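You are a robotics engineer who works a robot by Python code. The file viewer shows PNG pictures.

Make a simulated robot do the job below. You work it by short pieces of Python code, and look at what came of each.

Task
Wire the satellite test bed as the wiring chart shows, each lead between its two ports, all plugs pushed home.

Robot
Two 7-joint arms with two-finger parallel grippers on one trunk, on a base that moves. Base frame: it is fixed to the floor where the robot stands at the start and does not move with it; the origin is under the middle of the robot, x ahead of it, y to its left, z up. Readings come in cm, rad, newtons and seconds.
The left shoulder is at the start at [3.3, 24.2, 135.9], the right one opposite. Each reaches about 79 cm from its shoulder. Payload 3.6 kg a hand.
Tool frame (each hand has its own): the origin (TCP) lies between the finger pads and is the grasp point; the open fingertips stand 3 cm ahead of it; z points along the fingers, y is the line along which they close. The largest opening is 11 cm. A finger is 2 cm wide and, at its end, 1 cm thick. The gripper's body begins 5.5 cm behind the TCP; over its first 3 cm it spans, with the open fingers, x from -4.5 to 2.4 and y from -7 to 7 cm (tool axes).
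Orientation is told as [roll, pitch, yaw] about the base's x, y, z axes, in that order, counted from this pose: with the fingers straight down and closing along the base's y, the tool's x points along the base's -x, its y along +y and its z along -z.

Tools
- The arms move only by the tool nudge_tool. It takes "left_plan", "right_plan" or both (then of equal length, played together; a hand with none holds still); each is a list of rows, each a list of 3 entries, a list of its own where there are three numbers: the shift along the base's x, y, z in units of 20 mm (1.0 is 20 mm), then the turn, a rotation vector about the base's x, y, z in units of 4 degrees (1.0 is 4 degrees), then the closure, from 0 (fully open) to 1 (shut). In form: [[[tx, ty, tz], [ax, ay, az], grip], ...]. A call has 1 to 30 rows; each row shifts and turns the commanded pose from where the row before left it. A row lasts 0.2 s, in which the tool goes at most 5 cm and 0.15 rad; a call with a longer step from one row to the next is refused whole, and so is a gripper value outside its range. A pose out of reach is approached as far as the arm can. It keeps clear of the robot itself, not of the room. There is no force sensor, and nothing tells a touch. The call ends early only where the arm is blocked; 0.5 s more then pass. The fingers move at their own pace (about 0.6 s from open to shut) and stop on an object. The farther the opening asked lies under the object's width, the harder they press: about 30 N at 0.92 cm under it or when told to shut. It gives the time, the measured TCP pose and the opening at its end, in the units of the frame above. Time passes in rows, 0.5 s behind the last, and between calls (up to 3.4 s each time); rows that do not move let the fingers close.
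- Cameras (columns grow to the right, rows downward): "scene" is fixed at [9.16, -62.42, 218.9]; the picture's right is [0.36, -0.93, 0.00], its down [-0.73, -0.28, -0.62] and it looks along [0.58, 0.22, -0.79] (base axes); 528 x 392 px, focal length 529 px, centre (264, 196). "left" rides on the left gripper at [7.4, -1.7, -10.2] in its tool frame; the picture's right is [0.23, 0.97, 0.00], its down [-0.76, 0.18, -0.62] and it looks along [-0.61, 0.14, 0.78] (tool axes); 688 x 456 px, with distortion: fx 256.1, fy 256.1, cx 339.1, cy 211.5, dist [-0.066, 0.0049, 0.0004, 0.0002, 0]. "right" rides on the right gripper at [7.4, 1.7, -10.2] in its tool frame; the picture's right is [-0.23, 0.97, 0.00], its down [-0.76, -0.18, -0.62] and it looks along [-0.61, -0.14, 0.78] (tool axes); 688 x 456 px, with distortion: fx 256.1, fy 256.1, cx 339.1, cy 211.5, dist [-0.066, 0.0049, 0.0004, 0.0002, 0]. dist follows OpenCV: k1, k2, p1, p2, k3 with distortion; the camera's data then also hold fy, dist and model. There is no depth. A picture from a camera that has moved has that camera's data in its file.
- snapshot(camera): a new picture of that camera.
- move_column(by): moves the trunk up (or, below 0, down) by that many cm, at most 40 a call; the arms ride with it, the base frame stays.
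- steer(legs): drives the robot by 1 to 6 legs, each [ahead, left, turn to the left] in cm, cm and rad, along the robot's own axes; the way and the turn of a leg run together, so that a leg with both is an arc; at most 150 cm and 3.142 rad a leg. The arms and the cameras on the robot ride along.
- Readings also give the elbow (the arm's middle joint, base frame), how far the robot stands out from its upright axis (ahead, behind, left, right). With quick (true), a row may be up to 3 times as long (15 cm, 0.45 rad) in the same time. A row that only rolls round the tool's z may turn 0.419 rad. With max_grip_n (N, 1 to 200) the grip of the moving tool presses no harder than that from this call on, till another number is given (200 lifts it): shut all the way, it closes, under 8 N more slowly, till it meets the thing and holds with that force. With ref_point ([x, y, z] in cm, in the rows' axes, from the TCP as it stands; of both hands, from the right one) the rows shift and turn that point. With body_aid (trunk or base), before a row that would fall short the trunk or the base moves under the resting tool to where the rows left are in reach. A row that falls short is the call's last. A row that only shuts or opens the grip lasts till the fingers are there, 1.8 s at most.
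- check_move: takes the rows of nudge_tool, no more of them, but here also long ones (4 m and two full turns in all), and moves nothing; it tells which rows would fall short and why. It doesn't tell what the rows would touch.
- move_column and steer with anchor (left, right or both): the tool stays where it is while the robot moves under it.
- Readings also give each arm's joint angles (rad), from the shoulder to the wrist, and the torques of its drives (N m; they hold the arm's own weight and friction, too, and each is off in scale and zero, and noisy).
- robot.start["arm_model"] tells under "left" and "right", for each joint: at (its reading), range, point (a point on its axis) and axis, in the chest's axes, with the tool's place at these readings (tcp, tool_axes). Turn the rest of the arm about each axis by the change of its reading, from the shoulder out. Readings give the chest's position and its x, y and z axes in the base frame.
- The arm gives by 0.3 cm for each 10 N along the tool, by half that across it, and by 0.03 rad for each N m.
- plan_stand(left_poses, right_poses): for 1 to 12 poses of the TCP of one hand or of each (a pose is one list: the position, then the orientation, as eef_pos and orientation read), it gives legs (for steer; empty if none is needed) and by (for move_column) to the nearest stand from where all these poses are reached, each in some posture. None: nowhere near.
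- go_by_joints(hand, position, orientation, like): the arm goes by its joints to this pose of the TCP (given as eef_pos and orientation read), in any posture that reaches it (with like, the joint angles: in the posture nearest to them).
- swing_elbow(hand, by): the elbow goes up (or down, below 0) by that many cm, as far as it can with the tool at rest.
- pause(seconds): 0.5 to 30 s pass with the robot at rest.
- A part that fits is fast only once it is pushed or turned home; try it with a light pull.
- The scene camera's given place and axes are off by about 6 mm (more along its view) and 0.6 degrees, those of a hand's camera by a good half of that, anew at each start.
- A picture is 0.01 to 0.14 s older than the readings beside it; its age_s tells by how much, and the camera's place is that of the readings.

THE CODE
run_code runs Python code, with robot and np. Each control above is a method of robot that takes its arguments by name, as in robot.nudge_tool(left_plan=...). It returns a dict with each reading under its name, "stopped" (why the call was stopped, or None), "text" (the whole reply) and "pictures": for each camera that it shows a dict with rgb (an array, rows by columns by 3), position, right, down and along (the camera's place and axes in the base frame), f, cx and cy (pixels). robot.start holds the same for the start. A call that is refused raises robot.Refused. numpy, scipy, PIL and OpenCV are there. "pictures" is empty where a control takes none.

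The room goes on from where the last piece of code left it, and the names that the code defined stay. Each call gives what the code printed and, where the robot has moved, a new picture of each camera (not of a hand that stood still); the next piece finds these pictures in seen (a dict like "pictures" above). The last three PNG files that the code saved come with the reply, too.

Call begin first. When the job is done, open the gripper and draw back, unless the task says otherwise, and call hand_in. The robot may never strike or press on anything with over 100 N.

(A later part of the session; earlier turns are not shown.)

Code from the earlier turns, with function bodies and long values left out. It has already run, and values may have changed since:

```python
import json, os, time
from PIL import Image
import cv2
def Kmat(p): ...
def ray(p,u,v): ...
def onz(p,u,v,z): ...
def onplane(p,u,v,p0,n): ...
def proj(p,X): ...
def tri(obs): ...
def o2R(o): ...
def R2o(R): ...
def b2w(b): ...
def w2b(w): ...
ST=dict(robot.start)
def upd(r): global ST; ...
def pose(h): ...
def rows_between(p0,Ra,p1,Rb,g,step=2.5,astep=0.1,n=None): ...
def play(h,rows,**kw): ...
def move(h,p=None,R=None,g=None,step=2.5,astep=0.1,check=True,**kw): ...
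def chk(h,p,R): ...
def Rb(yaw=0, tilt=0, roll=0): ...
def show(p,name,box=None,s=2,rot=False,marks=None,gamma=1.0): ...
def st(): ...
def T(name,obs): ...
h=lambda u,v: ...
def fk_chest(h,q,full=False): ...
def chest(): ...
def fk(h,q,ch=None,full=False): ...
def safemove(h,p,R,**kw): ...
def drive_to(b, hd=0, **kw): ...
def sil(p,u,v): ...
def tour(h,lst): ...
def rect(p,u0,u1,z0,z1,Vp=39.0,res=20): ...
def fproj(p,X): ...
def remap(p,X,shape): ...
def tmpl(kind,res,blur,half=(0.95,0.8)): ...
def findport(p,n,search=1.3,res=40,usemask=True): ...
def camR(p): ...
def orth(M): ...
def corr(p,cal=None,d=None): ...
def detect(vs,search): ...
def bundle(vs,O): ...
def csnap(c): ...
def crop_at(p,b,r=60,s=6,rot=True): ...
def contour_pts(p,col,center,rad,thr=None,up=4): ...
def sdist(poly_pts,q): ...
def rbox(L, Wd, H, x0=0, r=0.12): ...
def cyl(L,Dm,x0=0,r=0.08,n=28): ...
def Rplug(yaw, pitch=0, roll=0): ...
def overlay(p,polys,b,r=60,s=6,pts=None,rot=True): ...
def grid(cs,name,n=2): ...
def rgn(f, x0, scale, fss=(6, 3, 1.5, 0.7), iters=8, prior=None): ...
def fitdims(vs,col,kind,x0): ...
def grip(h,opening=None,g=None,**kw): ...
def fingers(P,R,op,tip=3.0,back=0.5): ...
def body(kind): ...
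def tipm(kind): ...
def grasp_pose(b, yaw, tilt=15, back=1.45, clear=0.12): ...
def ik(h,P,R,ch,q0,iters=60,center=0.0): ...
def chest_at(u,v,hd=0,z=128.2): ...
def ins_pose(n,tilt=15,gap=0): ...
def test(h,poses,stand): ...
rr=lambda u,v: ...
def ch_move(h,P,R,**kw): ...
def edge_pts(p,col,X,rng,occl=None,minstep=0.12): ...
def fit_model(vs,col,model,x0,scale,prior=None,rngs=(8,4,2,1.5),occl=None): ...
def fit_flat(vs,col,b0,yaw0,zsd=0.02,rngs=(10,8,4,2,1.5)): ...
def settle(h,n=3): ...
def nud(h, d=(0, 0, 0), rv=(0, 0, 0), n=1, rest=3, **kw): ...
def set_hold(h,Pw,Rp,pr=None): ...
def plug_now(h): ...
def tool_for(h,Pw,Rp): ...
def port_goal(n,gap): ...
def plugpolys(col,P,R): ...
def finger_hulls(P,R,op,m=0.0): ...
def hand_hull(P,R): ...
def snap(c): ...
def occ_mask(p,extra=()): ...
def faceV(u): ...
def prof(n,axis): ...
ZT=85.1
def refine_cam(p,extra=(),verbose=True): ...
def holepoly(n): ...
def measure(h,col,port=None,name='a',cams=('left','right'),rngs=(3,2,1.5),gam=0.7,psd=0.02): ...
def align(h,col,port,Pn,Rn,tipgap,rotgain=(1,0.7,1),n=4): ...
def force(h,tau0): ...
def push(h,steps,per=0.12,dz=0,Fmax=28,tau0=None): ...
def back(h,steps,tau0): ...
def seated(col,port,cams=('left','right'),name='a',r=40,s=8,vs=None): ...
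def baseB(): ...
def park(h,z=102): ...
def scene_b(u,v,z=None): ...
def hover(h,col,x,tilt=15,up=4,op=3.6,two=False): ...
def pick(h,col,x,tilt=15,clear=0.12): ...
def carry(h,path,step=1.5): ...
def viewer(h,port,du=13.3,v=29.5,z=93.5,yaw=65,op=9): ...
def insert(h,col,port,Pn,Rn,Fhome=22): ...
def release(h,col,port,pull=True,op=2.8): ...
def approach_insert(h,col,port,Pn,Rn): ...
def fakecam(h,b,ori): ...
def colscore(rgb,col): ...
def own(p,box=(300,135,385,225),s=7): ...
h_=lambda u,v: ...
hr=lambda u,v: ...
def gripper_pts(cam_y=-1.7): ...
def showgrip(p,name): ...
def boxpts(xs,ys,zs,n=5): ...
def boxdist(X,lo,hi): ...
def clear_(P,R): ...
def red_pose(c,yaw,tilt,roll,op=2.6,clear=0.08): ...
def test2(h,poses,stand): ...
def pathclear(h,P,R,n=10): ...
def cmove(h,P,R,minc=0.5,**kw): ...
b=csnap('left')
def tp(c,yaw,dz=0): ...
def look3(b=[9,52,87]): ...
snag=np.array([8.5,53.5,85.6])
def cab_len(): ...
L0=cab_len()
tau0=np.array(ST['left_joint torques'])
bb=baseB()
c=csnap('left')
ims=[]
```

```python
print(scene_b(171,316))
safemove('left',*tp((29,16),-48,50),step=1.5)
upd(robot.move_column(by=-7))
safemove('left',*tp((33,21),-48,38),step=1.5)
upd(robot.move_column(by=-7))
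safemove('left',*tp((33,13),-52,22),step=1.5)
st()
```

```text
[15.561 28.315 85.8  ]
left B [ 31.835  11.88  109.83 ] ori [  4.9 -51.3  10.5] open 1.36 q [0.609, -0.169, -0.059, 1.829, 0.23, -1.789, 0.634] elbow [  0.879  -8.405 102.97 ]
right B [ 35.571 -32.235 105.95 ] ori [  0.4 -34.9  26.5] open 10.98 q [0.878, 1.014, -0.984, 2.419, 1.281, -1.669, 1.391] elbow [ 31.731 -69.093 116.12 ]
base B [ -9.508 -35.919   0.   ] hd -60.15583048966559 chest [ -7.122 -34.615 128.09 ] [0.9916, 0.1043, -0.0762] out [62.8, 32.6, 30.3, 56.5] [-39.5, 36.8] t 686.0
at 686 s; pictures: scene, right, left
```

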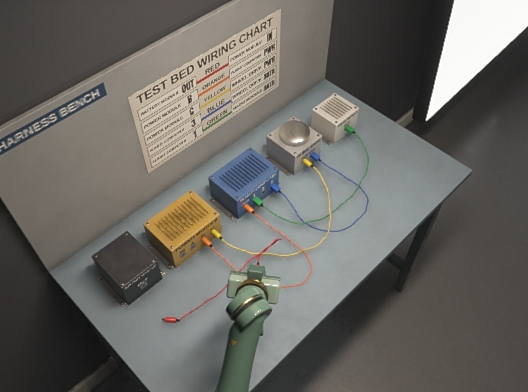

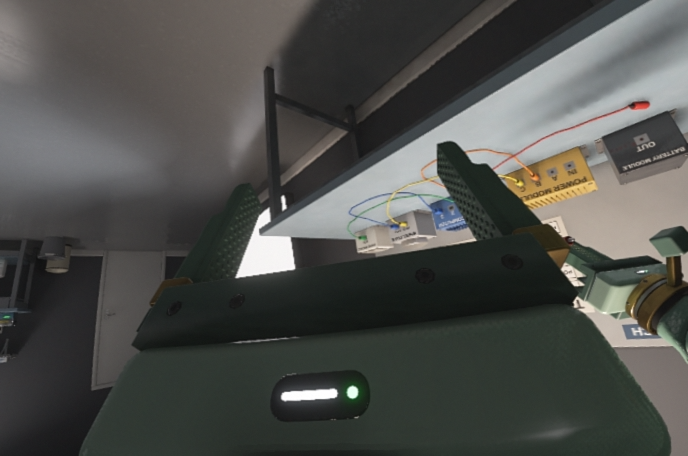

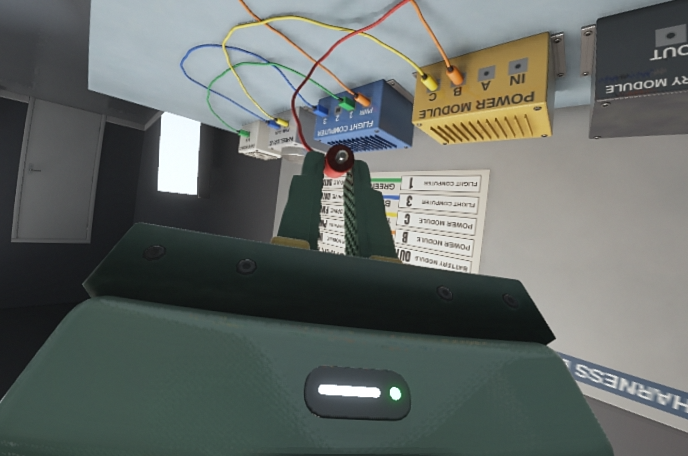

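```python
safemove('left',*tp((23,9),-65,13),step=1.5)
safemove('left',*tp((13,9.5),-78,5),step=1.5)
safemove('left',*tp((11,10),-82,1),step=1.0)
st()
```

```text
left B [ 9.463  9.833 89.06 ] ori [  4.7 -51.  -19.7] open 1.36 q [-0.318, 0.386, 0.126, 2.075, 0.942, -0.97, -0.166] elbow [-30.98   -6.476 100.16 ]
right B [ 35.567 -32.226 105.95 ] ori [  0.2 -34.9  26.4] open 10.98 q [0.88, 1.014, -0.984, 2.419, 1.281, -1.669, 1.391] elbow [ 31.731 -69.093 116.12 ]
base B [ -9.508 -35.919   0.   ] hd -60.15583048966559 chest [ -7.157 -34.412 128.1  ] [0.9916, 0.1043, -0.0764] out [45.4, 32.6, 42.5, 56.5] [-39.5, 36.8] t 692.9
at 693 s; pictures: scene, left
```

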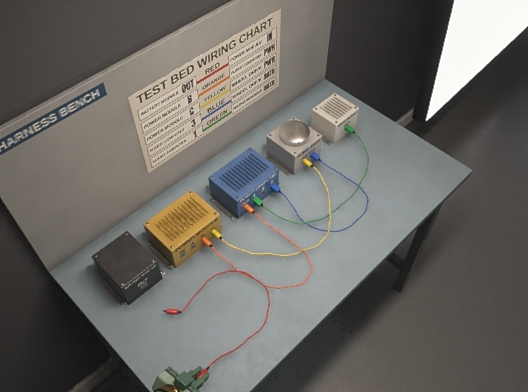

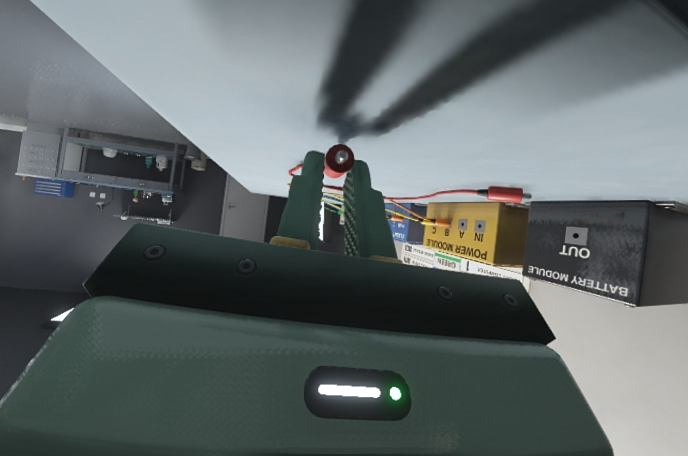

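```python
move('left',*tp((11,10),-82,0.05),step=0.4);settle('left')
print(grip('left',2.0));settle('left',5);print(grip('left',3.5));settle('left',3)
nud('left',[-1,0,5],n=4);a=csnap('left')
safemove('left',b2w([6,8,104]),Rb(-70,45))
st();s=snap('scene');show(s,'a',box=(80,220,330,392),s=4)
```

```text
1.96
3.48
NOT moved: left hand would fall short: row 3 (row 3: joint 4 at its end (1 is at the shoulder); short by 2.9 cm and 0.07 rad; the last pose is in reach with the trunk moved by 5.0 cm; with body_aid the robot looks for a place from which the rows are in reach)
left B [ 8.287  9.55  93.11 ] ori [  4.6 -51.  -19.6] open 3.48 q [-0.351, 0.419, 0.185, 2.215, 0.988, -1.093, -0.049] elbow [-31.76   -5.707 101.23 ]
right B [ 35.567 -32.226 105.95 ] ori [  0.2 -34.9  26.4] open 10.98 q [0.876, 1.012, -0.986, 2.417, 1.278, -1.665, 1.389] elbow [ 31.731 -69.093 116.12 ]
base B [ -9.508 -35.919   0.   ] hd -60.15583048966559 chest [ -7.146 -34.462 128.16 ] [0.9916, 0.1044, -0.0758] out [45.4, 32.6, 43.8, 56.5] [-39.5, 36.8] t 699.0
at 699 s; pictures: scene, left, a.png
```

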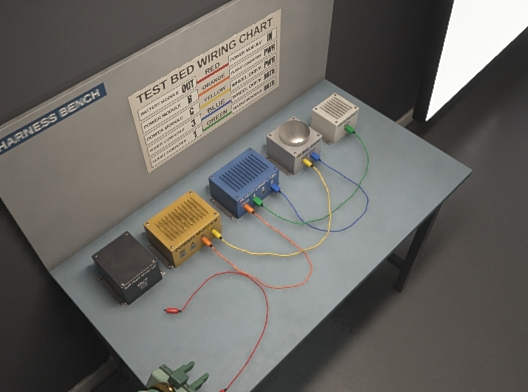

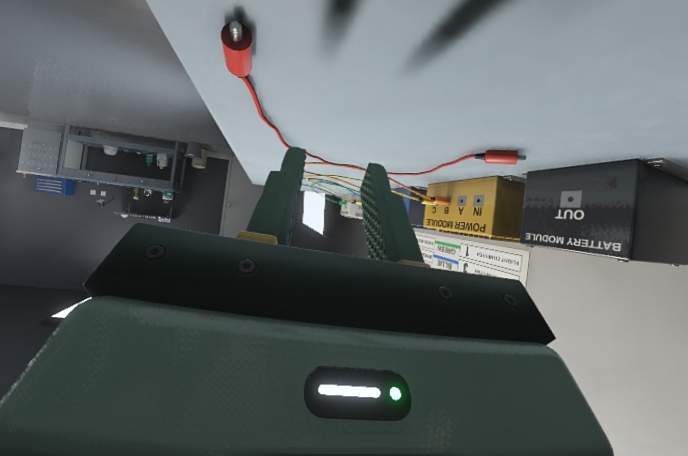

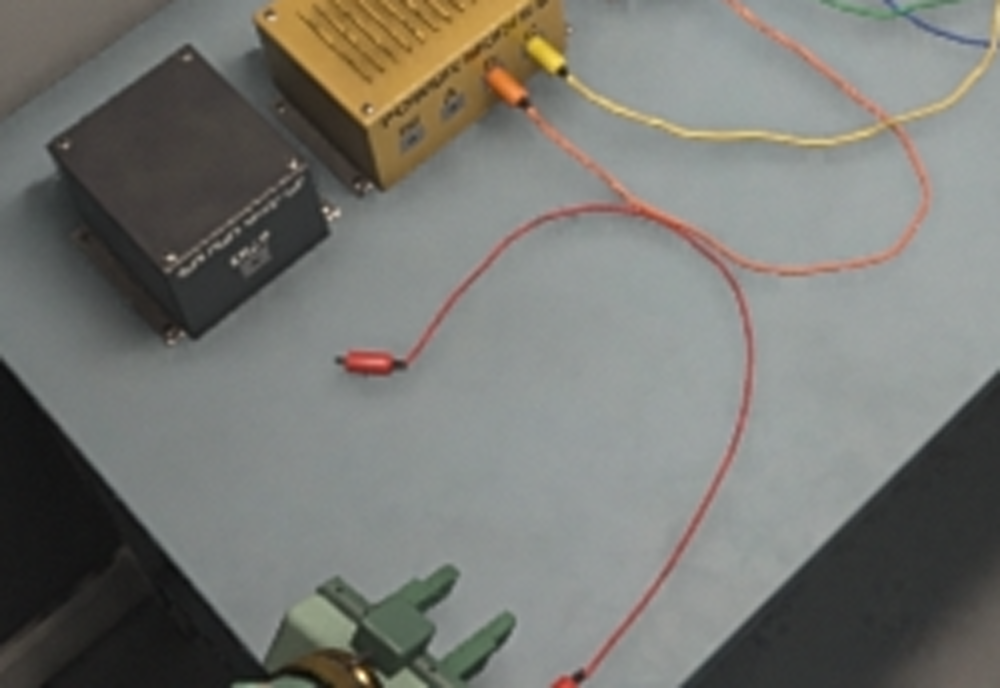

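```python
a1=csnap('left');upd(robot.pause(seconds=3));a2=csnap('left')
c0=w2b(onz(a2,236,47,ZT+.7));print(c0)
for q in(a1,a2): x1,ov=fit_flat([q],'red',c0+[-1.45,0,0],92,rngs=(8,5,3,1.5))
grid(ov,'a',1)
safemove('left',b2w([16,16,102]),Rb(-62,42))
drive_to([-9.5,-38],0);drive_to([22,-38],0);drive_to([33.5,-22.5],0)
park('right');st()
```

```text
[10.301  3.725 85.8  ]
fit red [ 9.248  3.263 85.791 87.656] n 102 med 0.29
fit red [ 9.252  3.268 85.791 87.488] n 103 med 0.36
move err right [ 0.252 -0.043 -0.19 ] 0.2
left B [  1.159  25.609 102.12 ] ori [ -0.1 -42.3  64.2] open 3.48 q [0.215, 0.379, 0.07, 2.15, 0.965, -1.857, 0.712] elbow [ -2.346 -10.848  99.45 ]
right B [ 53.64   21.664 101.81 ] ori [ -0.1 -32.   85.9] open 10.98 q [0.838, 0.96, -1.009, 2.248, 1.218, -1.587, 1.271] elbow [ 81.644  -2.461 114.65 ]
base B [ 33.378 -22.319   0.   ] hd 0.29121689663625794 chest [ 33.371 -19.499 128.2  ] [0.4027, 0.9122, -0.0762] out [50.8, 30.3, 42.2, 55.5] [-39.5, 36.8] t 713.5
at 713 s; pictures: scene, right, left, a.png
```

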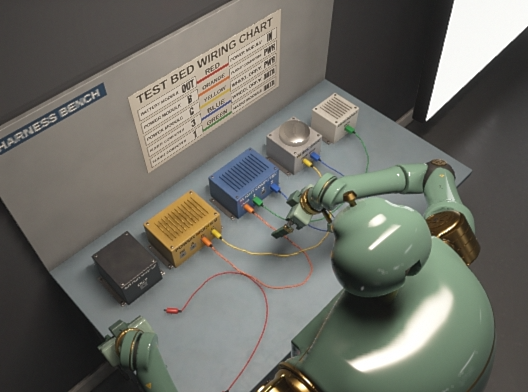

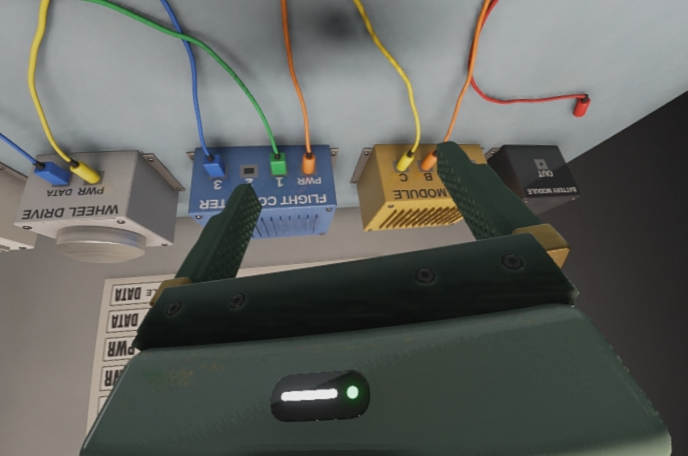

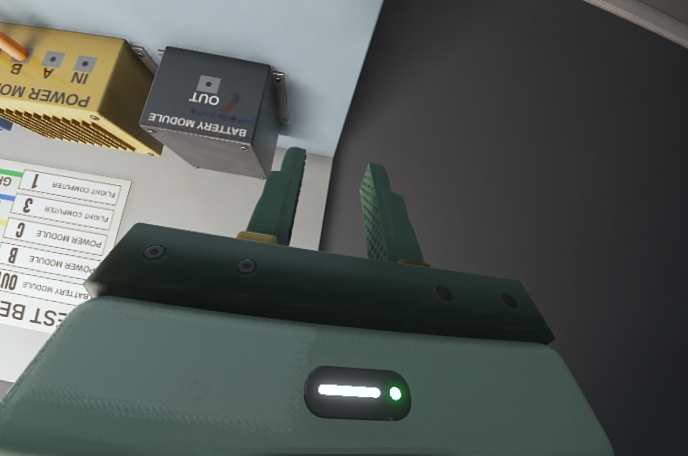

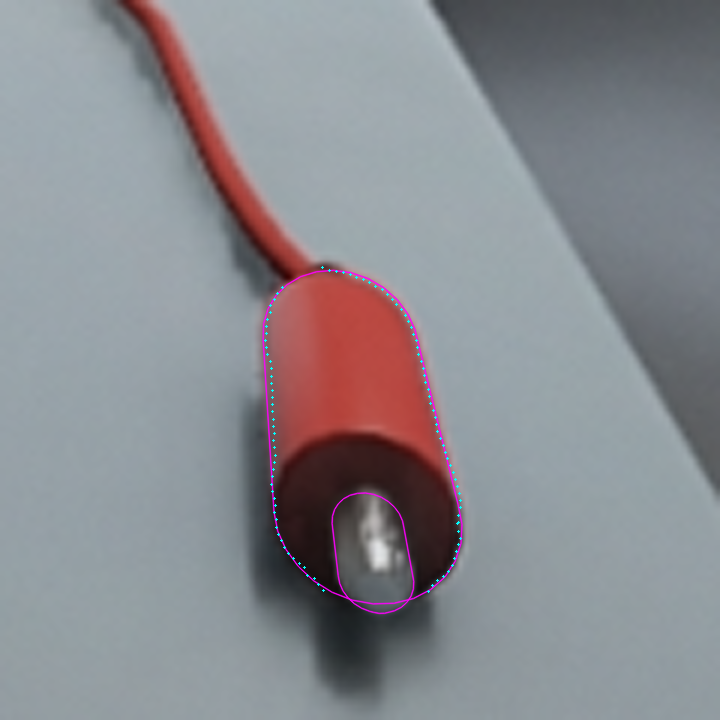

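```python
Pg,Rg=grasp_pose([9.25,3.3,0],87.6,12);Pq,Rq=grasp_pose([8,19,0],45,12)
ps=[(Pg,Rg),(Pg+[0,0,7],Rg),(Pq,Rq),(Pq+[0,0,7],Rq)]
for s in[(33.4,-22.3,0,128.2),(33.4,-22.3,0,142),(30,-32,0,140)]: test('left',ps,s)
for s in[(14,-34,0,128.2),(18,-33,10,128.2),(24,-30,20,128.2)]: test('right',ps,s)
```

```text
left (33.4, -22.3, 0, 128.2) [(0.0, 0.2, 2.29, 98.0), (5.2, 0.0, 2.46, 99.0), (0.0, 0.57, 1.94, 103.0), (0.0, 0.41, 2.08, 114.0)]
left (33.4, -22.3, 0, 142) [(0.0, 0.5, 1.79, 111.0), (0.0, 0.4, 2.04, 111.0), (0.0, 0.79, 1.43, 114.0), (0.0, 0.83, 1.68, 114.0)]
left (30, -32, 0, 140) [(0.0, 0.41, 1.55, 109.0), (0.0, 0.29, 1.78, 109.0), (0.0, 0.64, 1.02, 115.0), (0.0, 0.71, 1.3, 116.0)]
right (14, -34, 0, 128.2) [(0.0, 0.62, 1.66, 106.0), (0.0, 0.65, 1.79, 111.0), (0.0, 0.38, 1.01, 112.0), (0.0, 0.44, 1.19, 115.0)]
right (18, -33, 10, 128.2) [(0.0, 0.69, 1.75, 105.0), (0.0, 0.63, 1.88, 110.0), (0.0, 0.52, 1.2, 110.0), (0.0, 0.57, 1.36, 113.0)]
right (24, -30, 20, 128.2) [(0.0, 0.69, 1.8, 105.0), (0.0, 0.57, 1.94, 110.0), (0.0, 0.59, 1.35, 108.0), (0.0, 0.64, 1.49, 112.0)]
at 713 s; pictures: none, as the robot has not moved
```

```python
upd(robot.move_column(by=14))
safemove('left',b2w([8,16,101]),Rb(30,18))
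x=hover('left','red',np.array([9.25,3.3,ZT+.7,87.6]),tilt=12);st()
```

```text
left no patches
fit red [ 9.453  3.348 85.796 87.941] n 99 med 0.25
left B [11.211  3.277 92.38 ] ori [  0.1 -11.6 153.4] open 3.48 q [-0.243, 0.072, -0.251, 1.932, 0.522, -2.105, 2.482] elbow [  7.768 -24.713 111.46 ]
right B [ 53.439  21.673 115.91 ] ori [ -0.1 -32.   85.8] open 10.98 q [0.801, 0.922, -1.002, 2.171, 1.23, -1.574, 1.22] elbow [ 80.847  -3.571 128.57 ]
base B [ 33.374 -22.31    0.   ] hd 0.29121689663625794 chest [ 33.417 -21.448 142.18 ] [0.4038, 0.9147, -0.0184] out [48.2, 30.3, 31.2, 54.8] [-53.5, 22.8] t 722.1
at 722 s; pictures: scene, right, left, a.png
```

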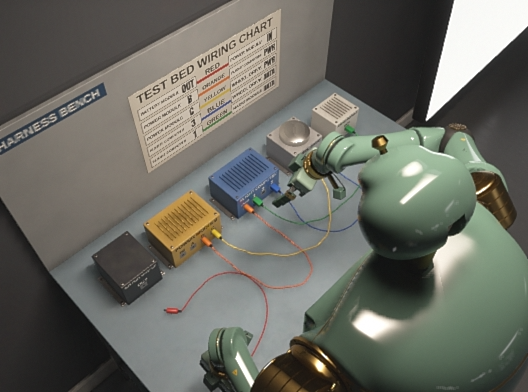

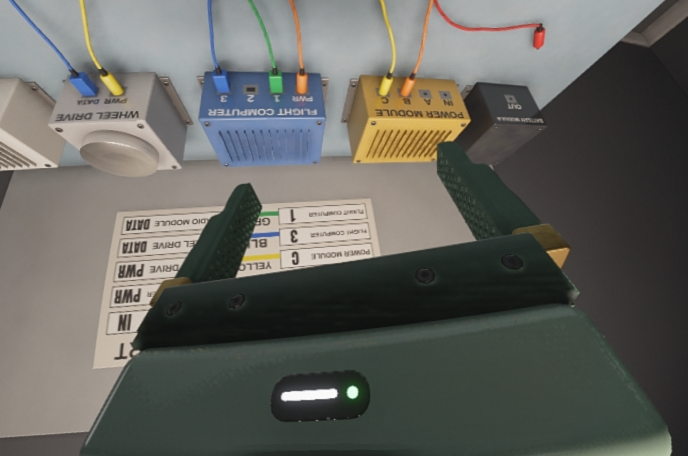

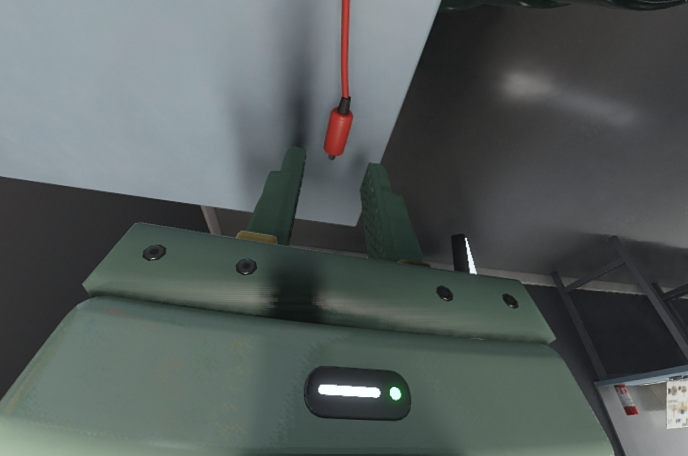

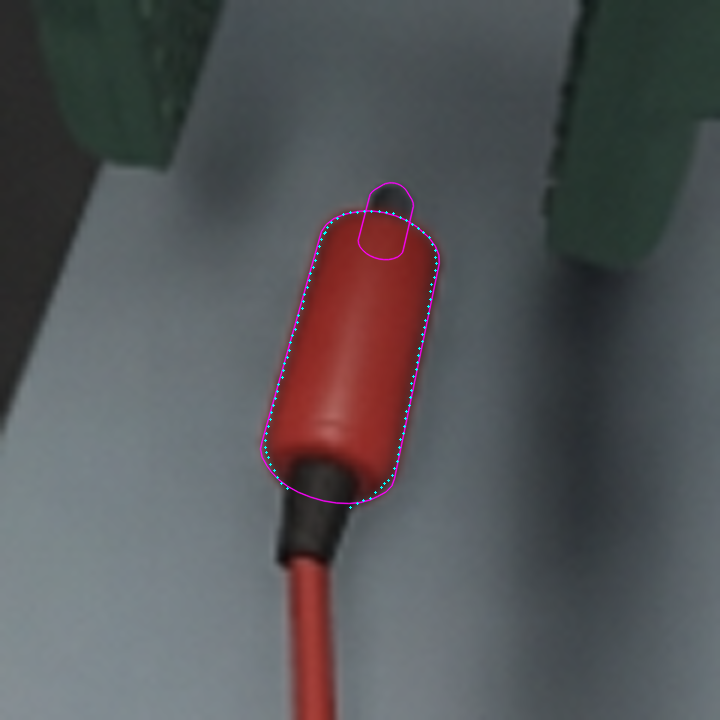

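```python
a=pick('left','red',x,tilt=12,clear=0.08)
nud('left',[0,0.5,2],n=2,rest=0)
carry('left',[([9.5,10,ZT+2.7],78),([10,17,ZT+2],66)])
move('left',*tool_for('left',b2w([10,17,ZT+0.76]),Rplug(66)),step=0.4);settle('left')
grip('left',2.0);settle('left',5);grip('left',4.0);settle('left',5)
nud('left',[0,0,4],n=3);upd(robot.pause(seconds=2));st()
```

```text
err [-0.05  0.05  0.01] opening 1.35
left B [11.899 16.336 92.28 ] ori [ -0.2 -12.  132.1] open 4.01 q [0.161, 0.143, -0.372, 1.559, 0.628, -1.99, 2.161] elbow [  5.601 -12.422 112.   ]
right B [ 53.435  21.683 115.91 ] ori [ -0.1 -32.   85.7] open 10.98 q [0.799, 0.922, -1.002, 2.169, 1.229, -1.573, 1.218] elbow [ 80.847  -3.571 128.57 ]
base B [ 33.374 -22.31    0.   ] hd 0.29121689663625794 chest [ 33.404 -21.443 142.23 ] [0.4038, 0.9147, -0.0183] out [48.2, 30.3, 33.9, 54.8] [-53.5, 22.8] t 739.3
at 739 s; pictures: scene, left
```

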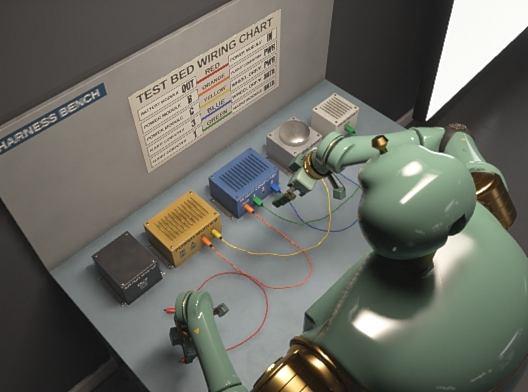

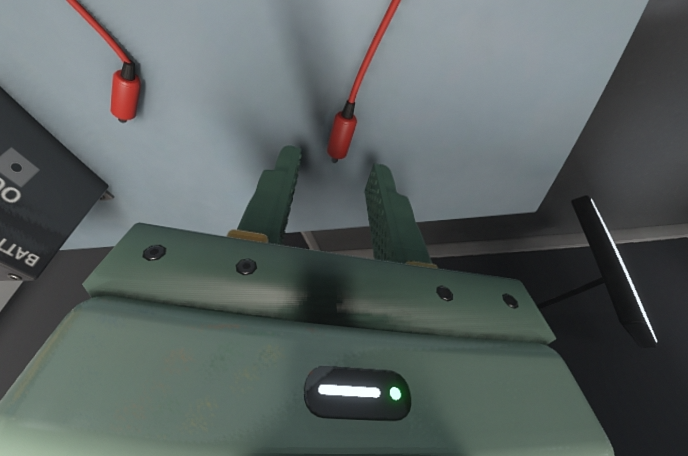

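```python
a=csnap('left');pf=w2b(onz(a,124,113,ZT+.7));pb=w2b(onz(a,128,64,ZT+.7));yw=np.degrees(np.arctan2(-(pf-pb)[0],(pf-pb)[1]));print(pf,yw)
x2,ov=fit_flat([a],'red',pf,yw,rngs=(6,4,2,1.5))
safemove('left',b2w([16,25,112]),Rb(25,25))
upd(robot.move_column(by=-14))
x=hover('left','red',x2,tilt=13);st()
```

```text
[15.794 30.458 85.8  ] 42.64003739602685
fit red [15.861 30.51  85.795 40.95 ] n 103 med 0.42
move err left [0.193 0.245 0.302] 0.19
left 3 patches d [-0.11  -0.044 -0.026 -0.    -0.001 -0.001] res px 0.18 ['IN']
fit red [15.87  30.708 85.797 40.888] n 97 med 0.21
left B [17.261 29.199 92.48 ] ori [  0.1 -13.1 106.9] open 3.52 q [0.581, -0.023, -0.33, 1.504, 0.846, -2.389, 1.902] elbow [ 11.054  -0.033 102.37 ]
right B [ 53.507  21.594 101.7  ] ori [ -0.2 -32.   85.8] open 10.98 q [0.806, 0.946, -0.97, 2.25, 1.222, -1.611, 1.264] elbow [ 81.617  -2.67  114.27 ]
base B [ 33.374 -22.31    0.   ] hd 0.29121689663625794 chest [ 33.557 -19.525 128.19 ] [0.4026, 0.9122, -0.0764] out [55.9, 30.3, 29.8, 55.3] [-39.5, 36.8] t 746.9
at 747 s; pictures: scene, right, left, a.png
```

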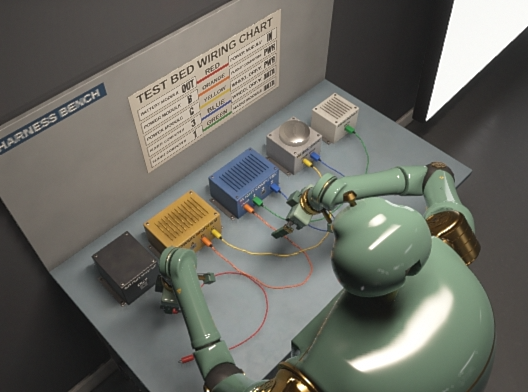

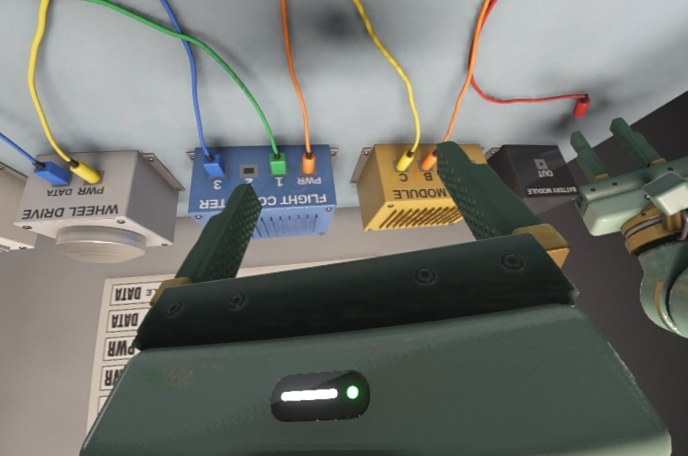

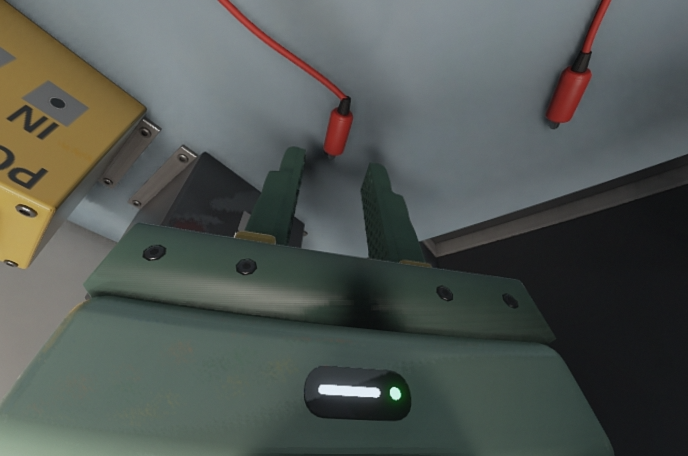

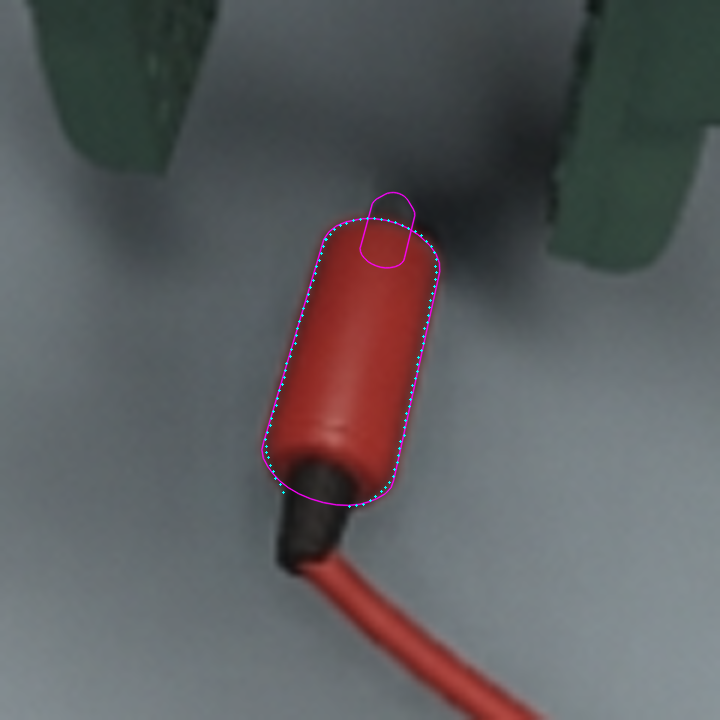

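```python
a=pick('left','red',x,tilt=13,clear=0.06)
nud('left',[0,-0.5,5],n=4,rest=0)
ok=carry('left',[([21,31,93],22),([28.5,33,93],0),([29.1,35,90.5],0)])
if ok:
    safemove('left',*tool_for('left',*port_goal('IN',2.8)),step=1);settle('left')
    viewer('right','IN',z=95);st()
    Pn,Rn,vs=measure('left','red','IN',psd=0.03,rngs=(4,3,2,1.5))
```

```text
move err left [ 0.138 -0.312 -0.018] 0.09
err [-0.13  0.14  0.  ] opening 1.35
move err left [ 0.122 -0.156  0.242] 0.4
left B [29.149 34.656 91.3  ] ori [ -0.1 -13.1  65.9] open 1.35 q [0.859, -0.089, -0.644, 1.045, 0.86, -1.878, 1.192] elbow [ 13.784   5.66  107.78 ]
right B [42.329 29.392 94.83 ] ori [ -0.1 -34.7 130.7] open 9.02 q [0.881, 0.564, -1.025, 1.606, 1.48, -1.26, 0.019] elbow [ 72.105   3.746 110.37 ]
base B [ 33.374 -22.31    0.   ] hd 0.29121689663625794 chest [ 33.562 -19.512 128.23 ] [0.4027, 0.9122, -0.0763] out [59.9, 30.3, 30.1, 46.5] [-39.5, 36.8] t 761.7
left 10 patches d [-0.01  -0.007  0.023 -0.    -0.001 -0.002] res px 0.29 ['OUT', 'IN']
right 11 patches d [-0.033 -0.093  0.15   0.     0.001 -0.002] res px 0.21 ['IN', 'A']
shift [ 0.024 -0.125 -0.134] rot [0.  0.3 0.1] n [75, 20] med 0.32 | roll,pitch(down),yaw err [-0.1  0.2 -0.2]
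front-port [-0.019 -2.762 -0.295]  tip-port [-0.019 -1.912 -0.298]
at 762 s; pictures: scene, right, left, a.png
```

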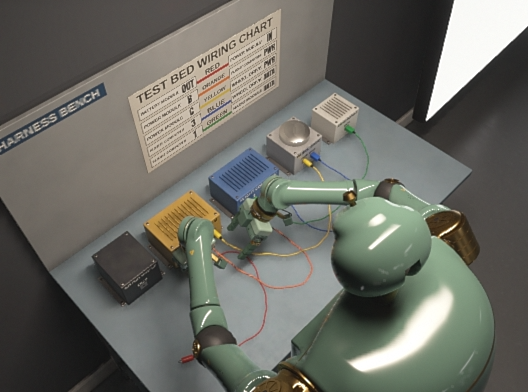

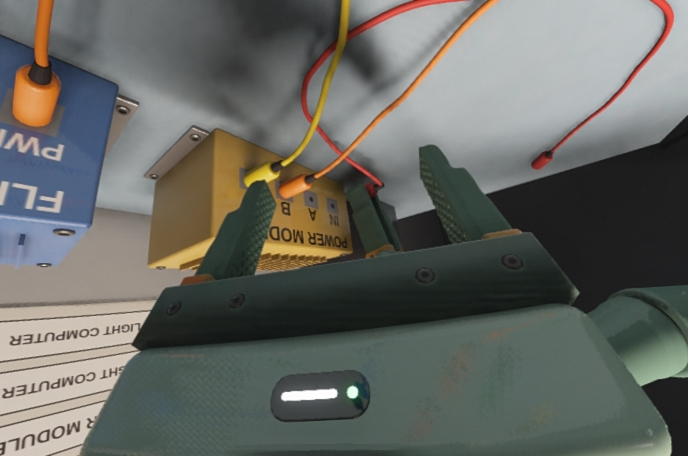

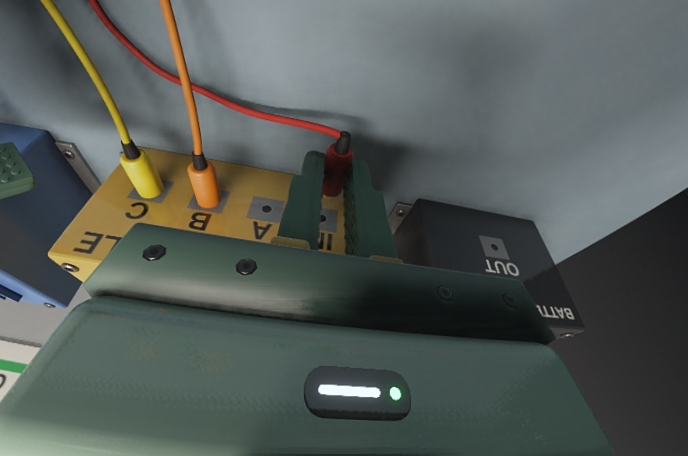

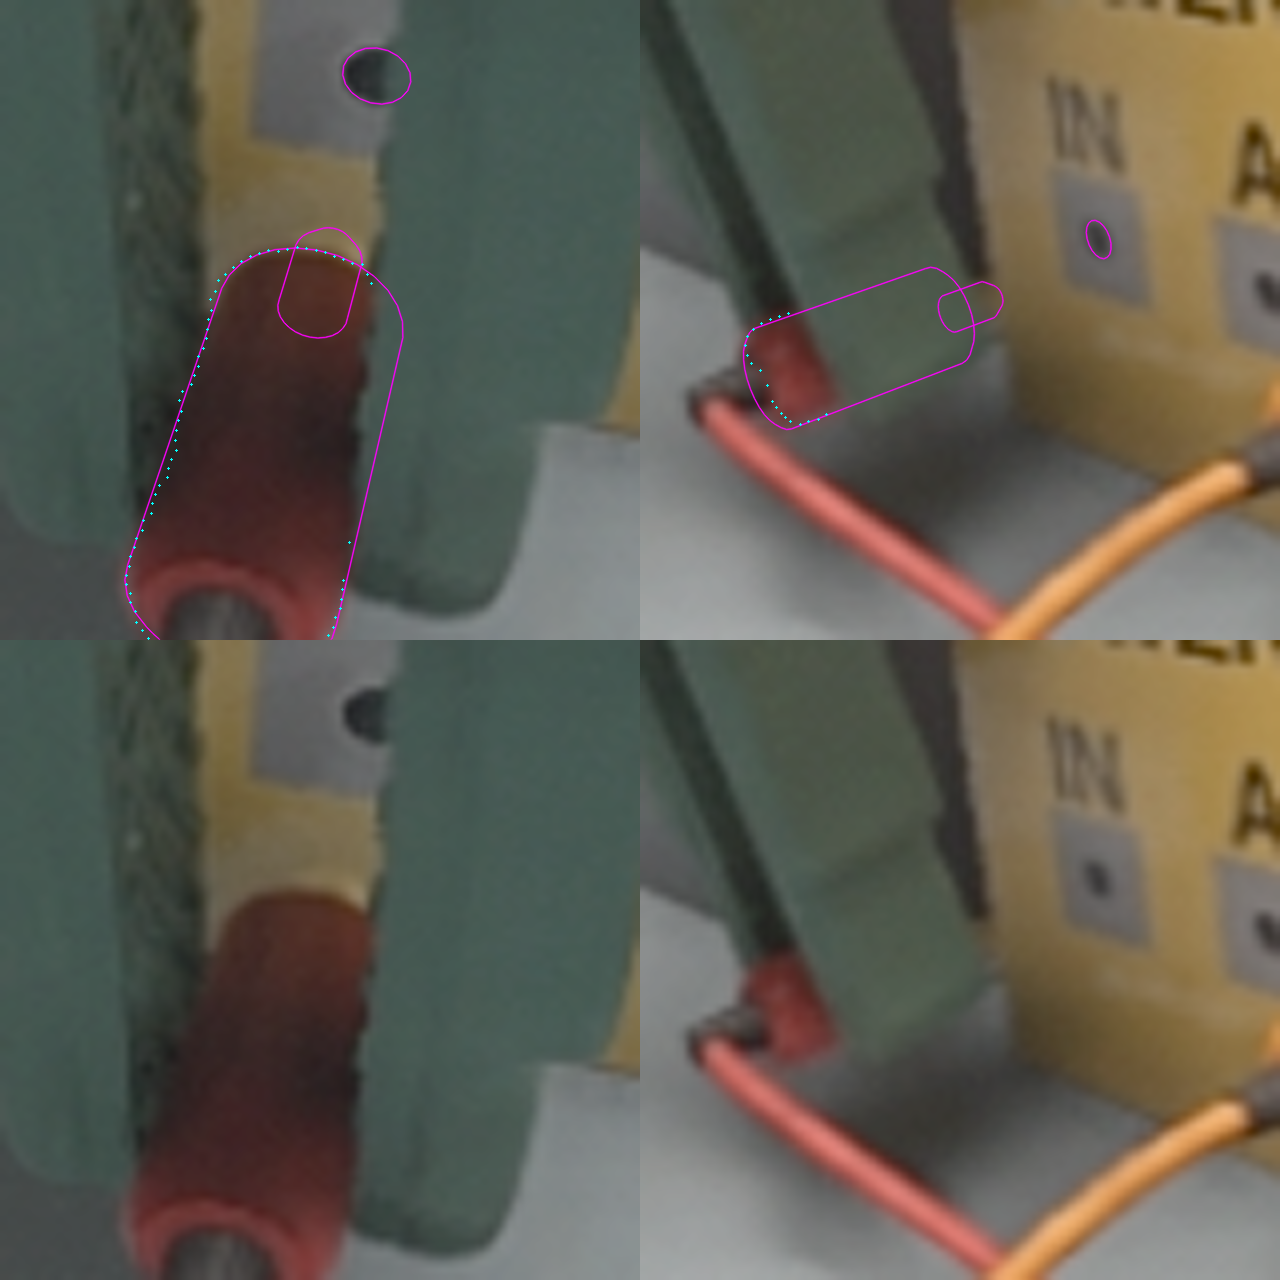

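```python
set_hold('left',Pn,Rn)
Pn,Rn,vs=approach_insert('left','red','IN',Pn,Rn);os.remove('b.png')
```

```text
moved [0.028 1.508 0.293] [ 0.  -0.1  0.2] reading moved [-0.05   1.488  0.32 ]
left 11 patches d [-0.064  0.012 -0.029 -0.001  0.001 -0.001] res px 0.37 ['OUT', 'A']
right 9 patches d [-0.034 -0.065  0.144  0.001  0.001 -0.002] res px 0.15 ['A']
shift [ 0.042 -0.033  0.043] rot [ 0.  -0.2  0. ] n [68, 16] med 0.29 | roll,pitch(down),yaw err [-0.1 -0.1  0. ]
front-port [ 0.045 -1.283  0.045]  tip-port [ 0.042 -0.433  0.047]
depth cmd:meas/force -0.18:-0.13/-1N 0.07:0.01/0N 0.32:0.18/3N 0.57:0.27/6N 0.82:0.58/9N 1.07:0.77/9N 1.22:0.97/8N 1.37:1.03/9N 1.52:1.01/14N 1.67:1.01/20N 1.82:1.03/23N | L 0.85 F [ 2. 23.  4.] side [0.02 0.  ]
left 13 patches d [-0.046 -0.063  0.004 -0.002 -0.    -0.001] res px 0.4 ['OUT', 'A']
right 7 patches d [-0.084 -0.041 -0.031  0.    -0.001 -0.001] res px 0.11 ['A']
shift [-0.046 -0.097  0.05 ] rot [ 0.  -0.1 -0. ] n [68, 18] med 0.28 | roll,pitch(down),yaw err [-0.   0.9  0.2]
front-port [0.009 0.031 0.056]  tip-port [0.004 0.881 0.042]
at 774 s; pictures: scene, left, a.png
```

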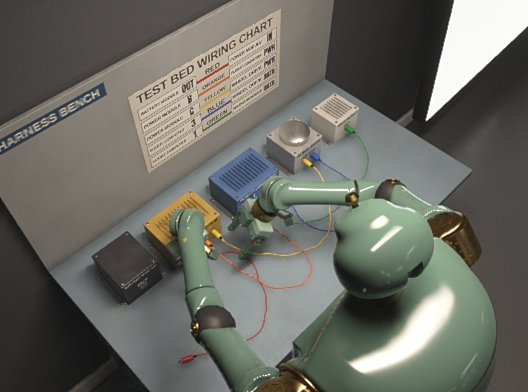

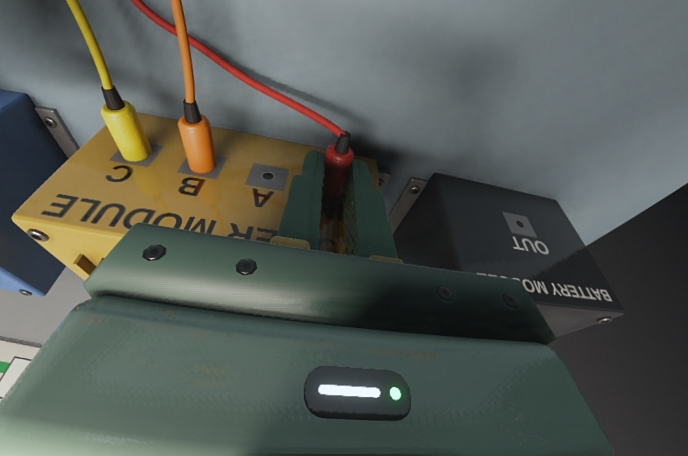

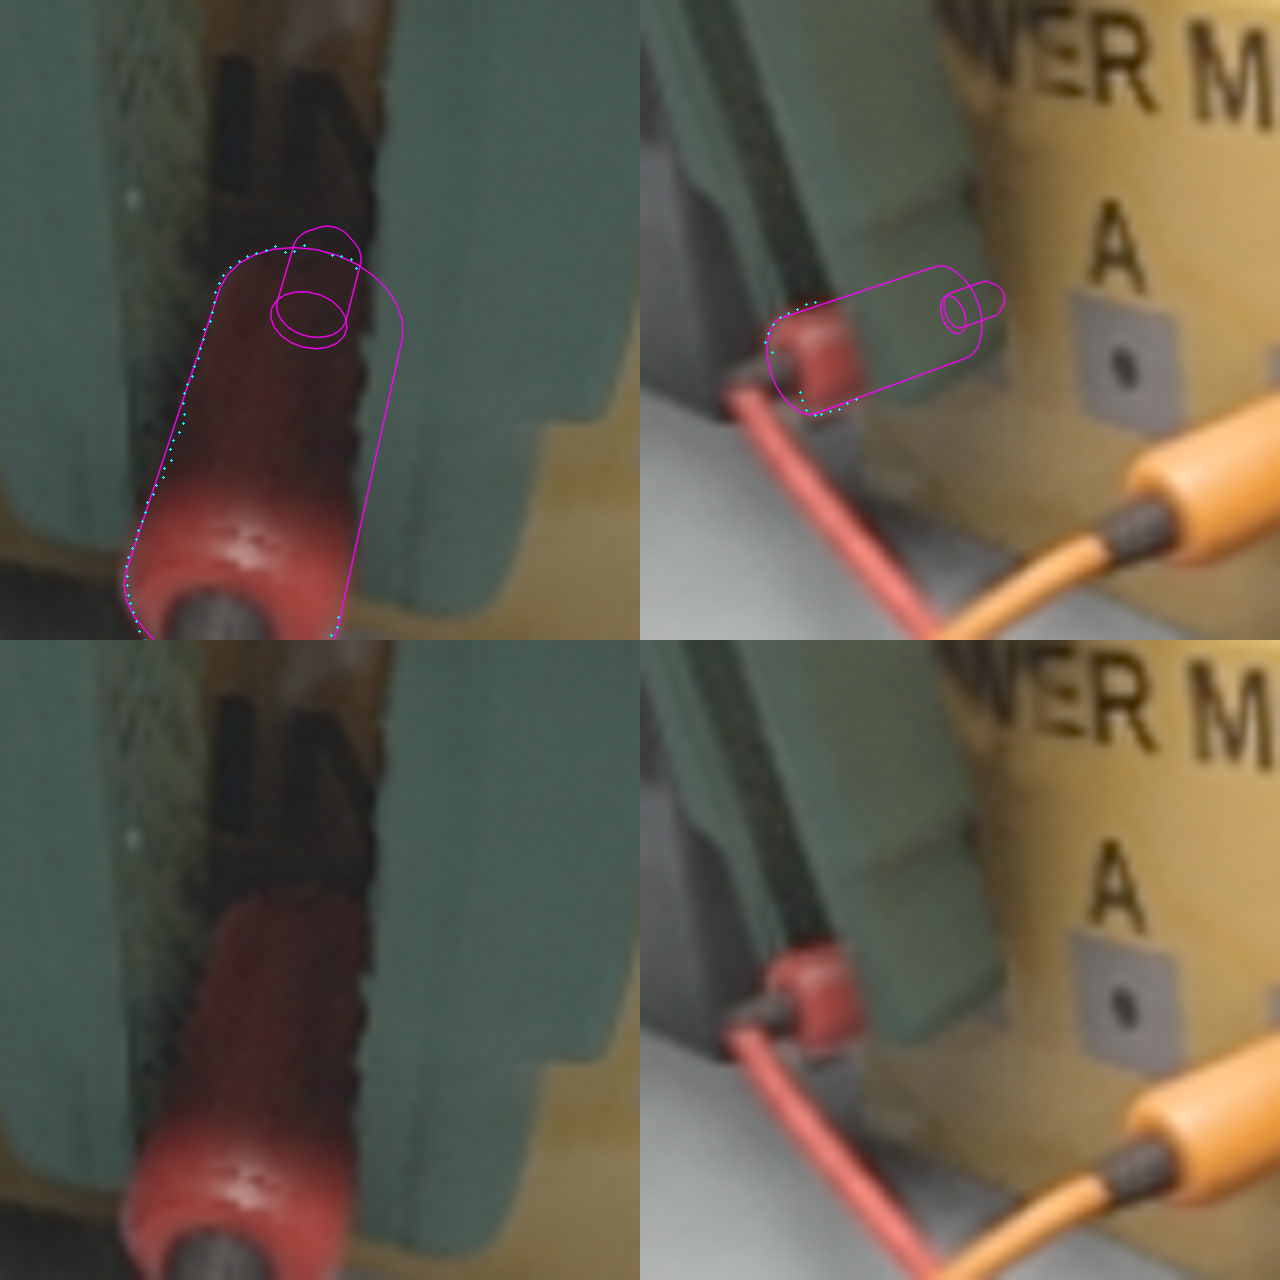

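```python
release('left','red','IN',op=2.5)
st()
```

```text
back cmd:meas/force 0.35:-0.02/12N 0.60:-0.03/7N 0.75:-0.03/4N 0.85:-0.04/2N 0.95:-0.05/-1N 1.05:-0.07/-4N 0.70:-0.04/3N 0.45:-0.03/8N 0.80:-0.05/-1N
left 15 patches d [ 0.056 -0.004  0.081  0.    -0.002 -0.002] res px 0.19 ['OUT', 'A']
right 9 patches d [-0.021  0.093  0.03  -0.003 -0.    -0.001] res px 0.12 ['A']
IN red front-port [0.02 0.   0.04] rot [ 0.   0.5 -0.1] n [91, 55] med 0.15
left B [29.216 36.35  96.21 ] ori [ -0.1 -13.   66.3] open 2.44 q [0.953, -0.108, -0.606, 1.035, 0.942, -2.002, 1.237] elbow [ 14.09    7.679 109.69 ]
right B [42.433 29.405 94.9  ] ori [ -0.2 -34.8 130.7] open 9.02 q [0.883, 0.565, -1.023, 1.609, 1.478, -1.26, 0.024] elbow [ 72.135   3.507 110.2  ]
base B [ 33.374 -22.31    0.   ] hd 0.29121689663625794 chest [ 33.402 -19.496 128.07 ] [0.4026, 0.9121, -0.0767] out [61.7, 30.3, 30.1, 46.5] [-39.5, 36.8] t 784.1
at 784 s; pictures: scene, left, a.png
```

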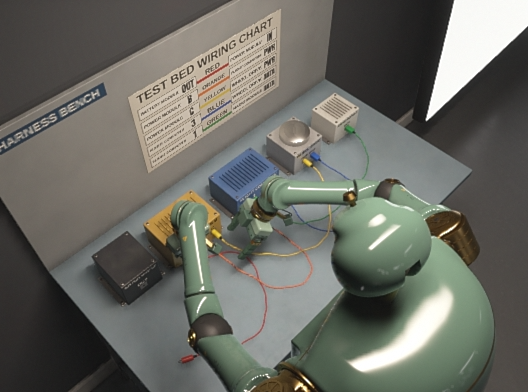

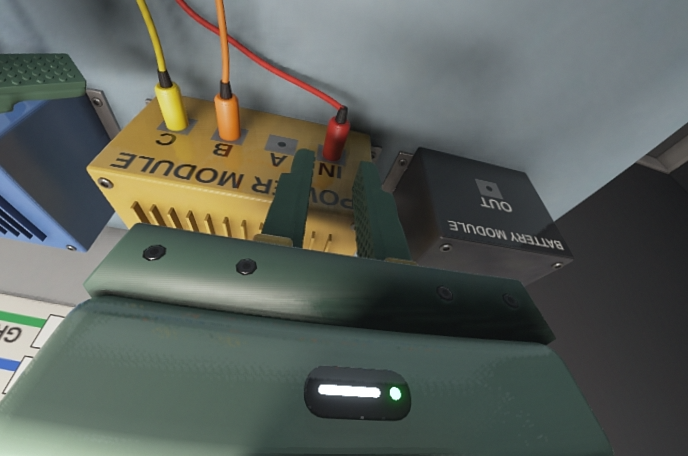

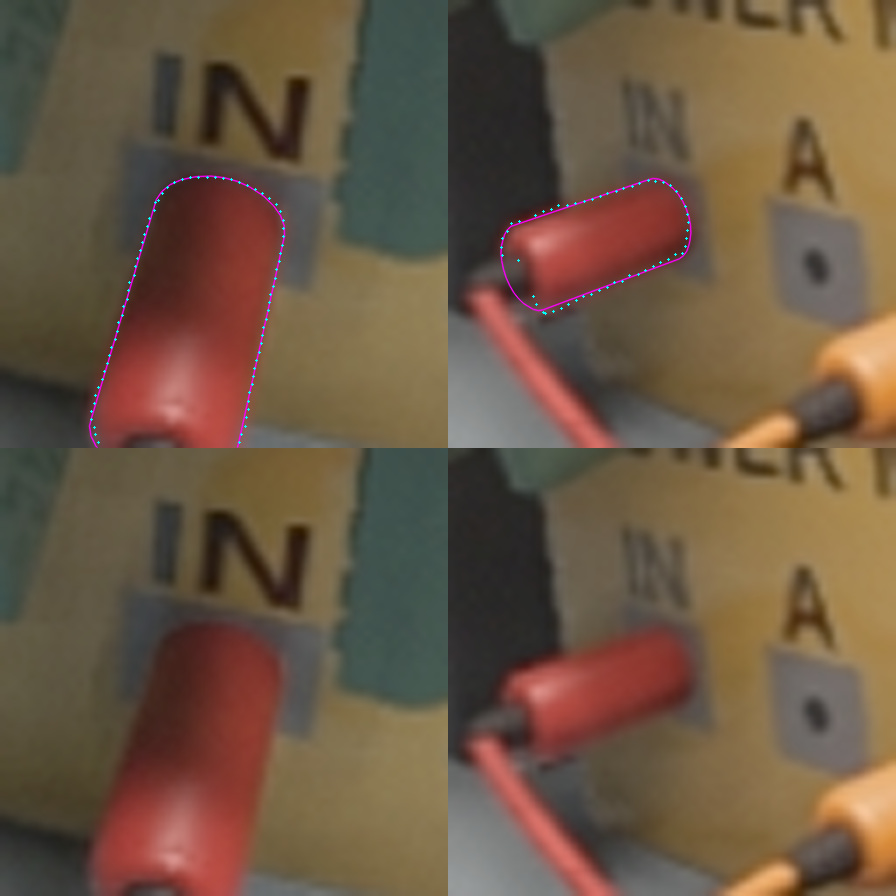

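```python
import inspect
print(scene_b(186,359))
s=seen['scene']
from PIL import Image
im=Image.fromarray(s['rgb']).crop((150,230,370,380)).resize((1100,750),Image.LANCZOS); im.save('a.png')
```

```text
[10.904 16.429 85.8  ]
at 784 s; pictures: a.png
```

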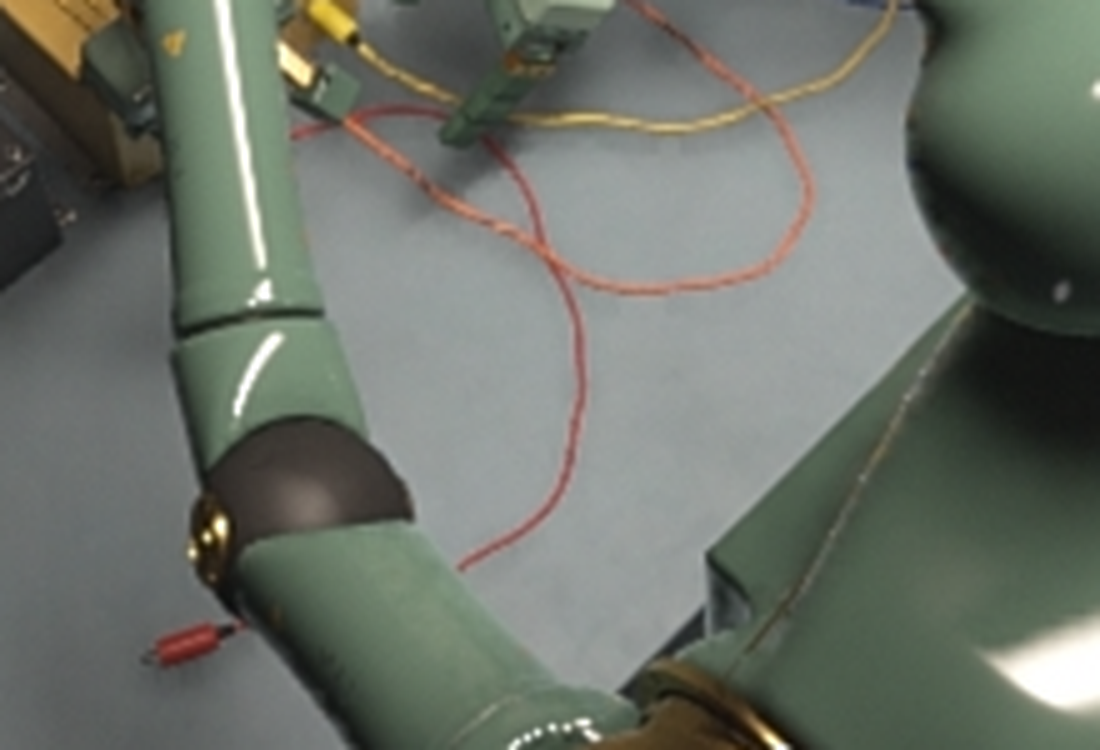

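```python
f=scene_b(150+160/5,230+655/5); b=scene_b(150+218/5,230+636/5)
print(f,b,np.degrees(np.arctan2(-(f-b)[0],(f-b)[1])))
```

```text
[ 9.852 16.741 85.8  ] [12.58  15.432 85.8  ] 64.37434650097651
at 784 s; pictures: none, as the robot has not moved
```

```python
x=np.array([9.85,16.74,85.8,64.4])
Pg,Rg=grasp_pose(x[:3],x[3],13,clear=0.08)
for z in (128,135,142):
    test('left',[(Pg,Rg),(Pg+[0,0,4],Rg),(Pg+[0,0,9],Rg)],(33.4,-22.3,0,z))
safemove('left',b2w([27,32,100]),pose('left')[1])
print(chk('left',Pg+[0,0,9],Rg))
```

```text
left (33.4, -22.3, 0, 128) [(0.0, 0.32, 1.95, 97.0), (0.0, 0.13, 2.04, 98.0), (4.4, 0.0, 2.13, 100.0)]
left (33.4, -22.3, 0, 135) [(0.0, 0.63, 1.72, 105.0), (0.0, 0.48, 1.83, 104.0), (0.0, 0.25, 1.95, 105.0)]
left (33.4, -22.3, 0, 142) [(0.0, 0.67, 1.44, 112.0), (0.0, 0.66, 1.59, 112.0), (0.0, 0.61, 1.75, 112.0)]
every row is in reach
at 785 s; pictures: scene, left
```

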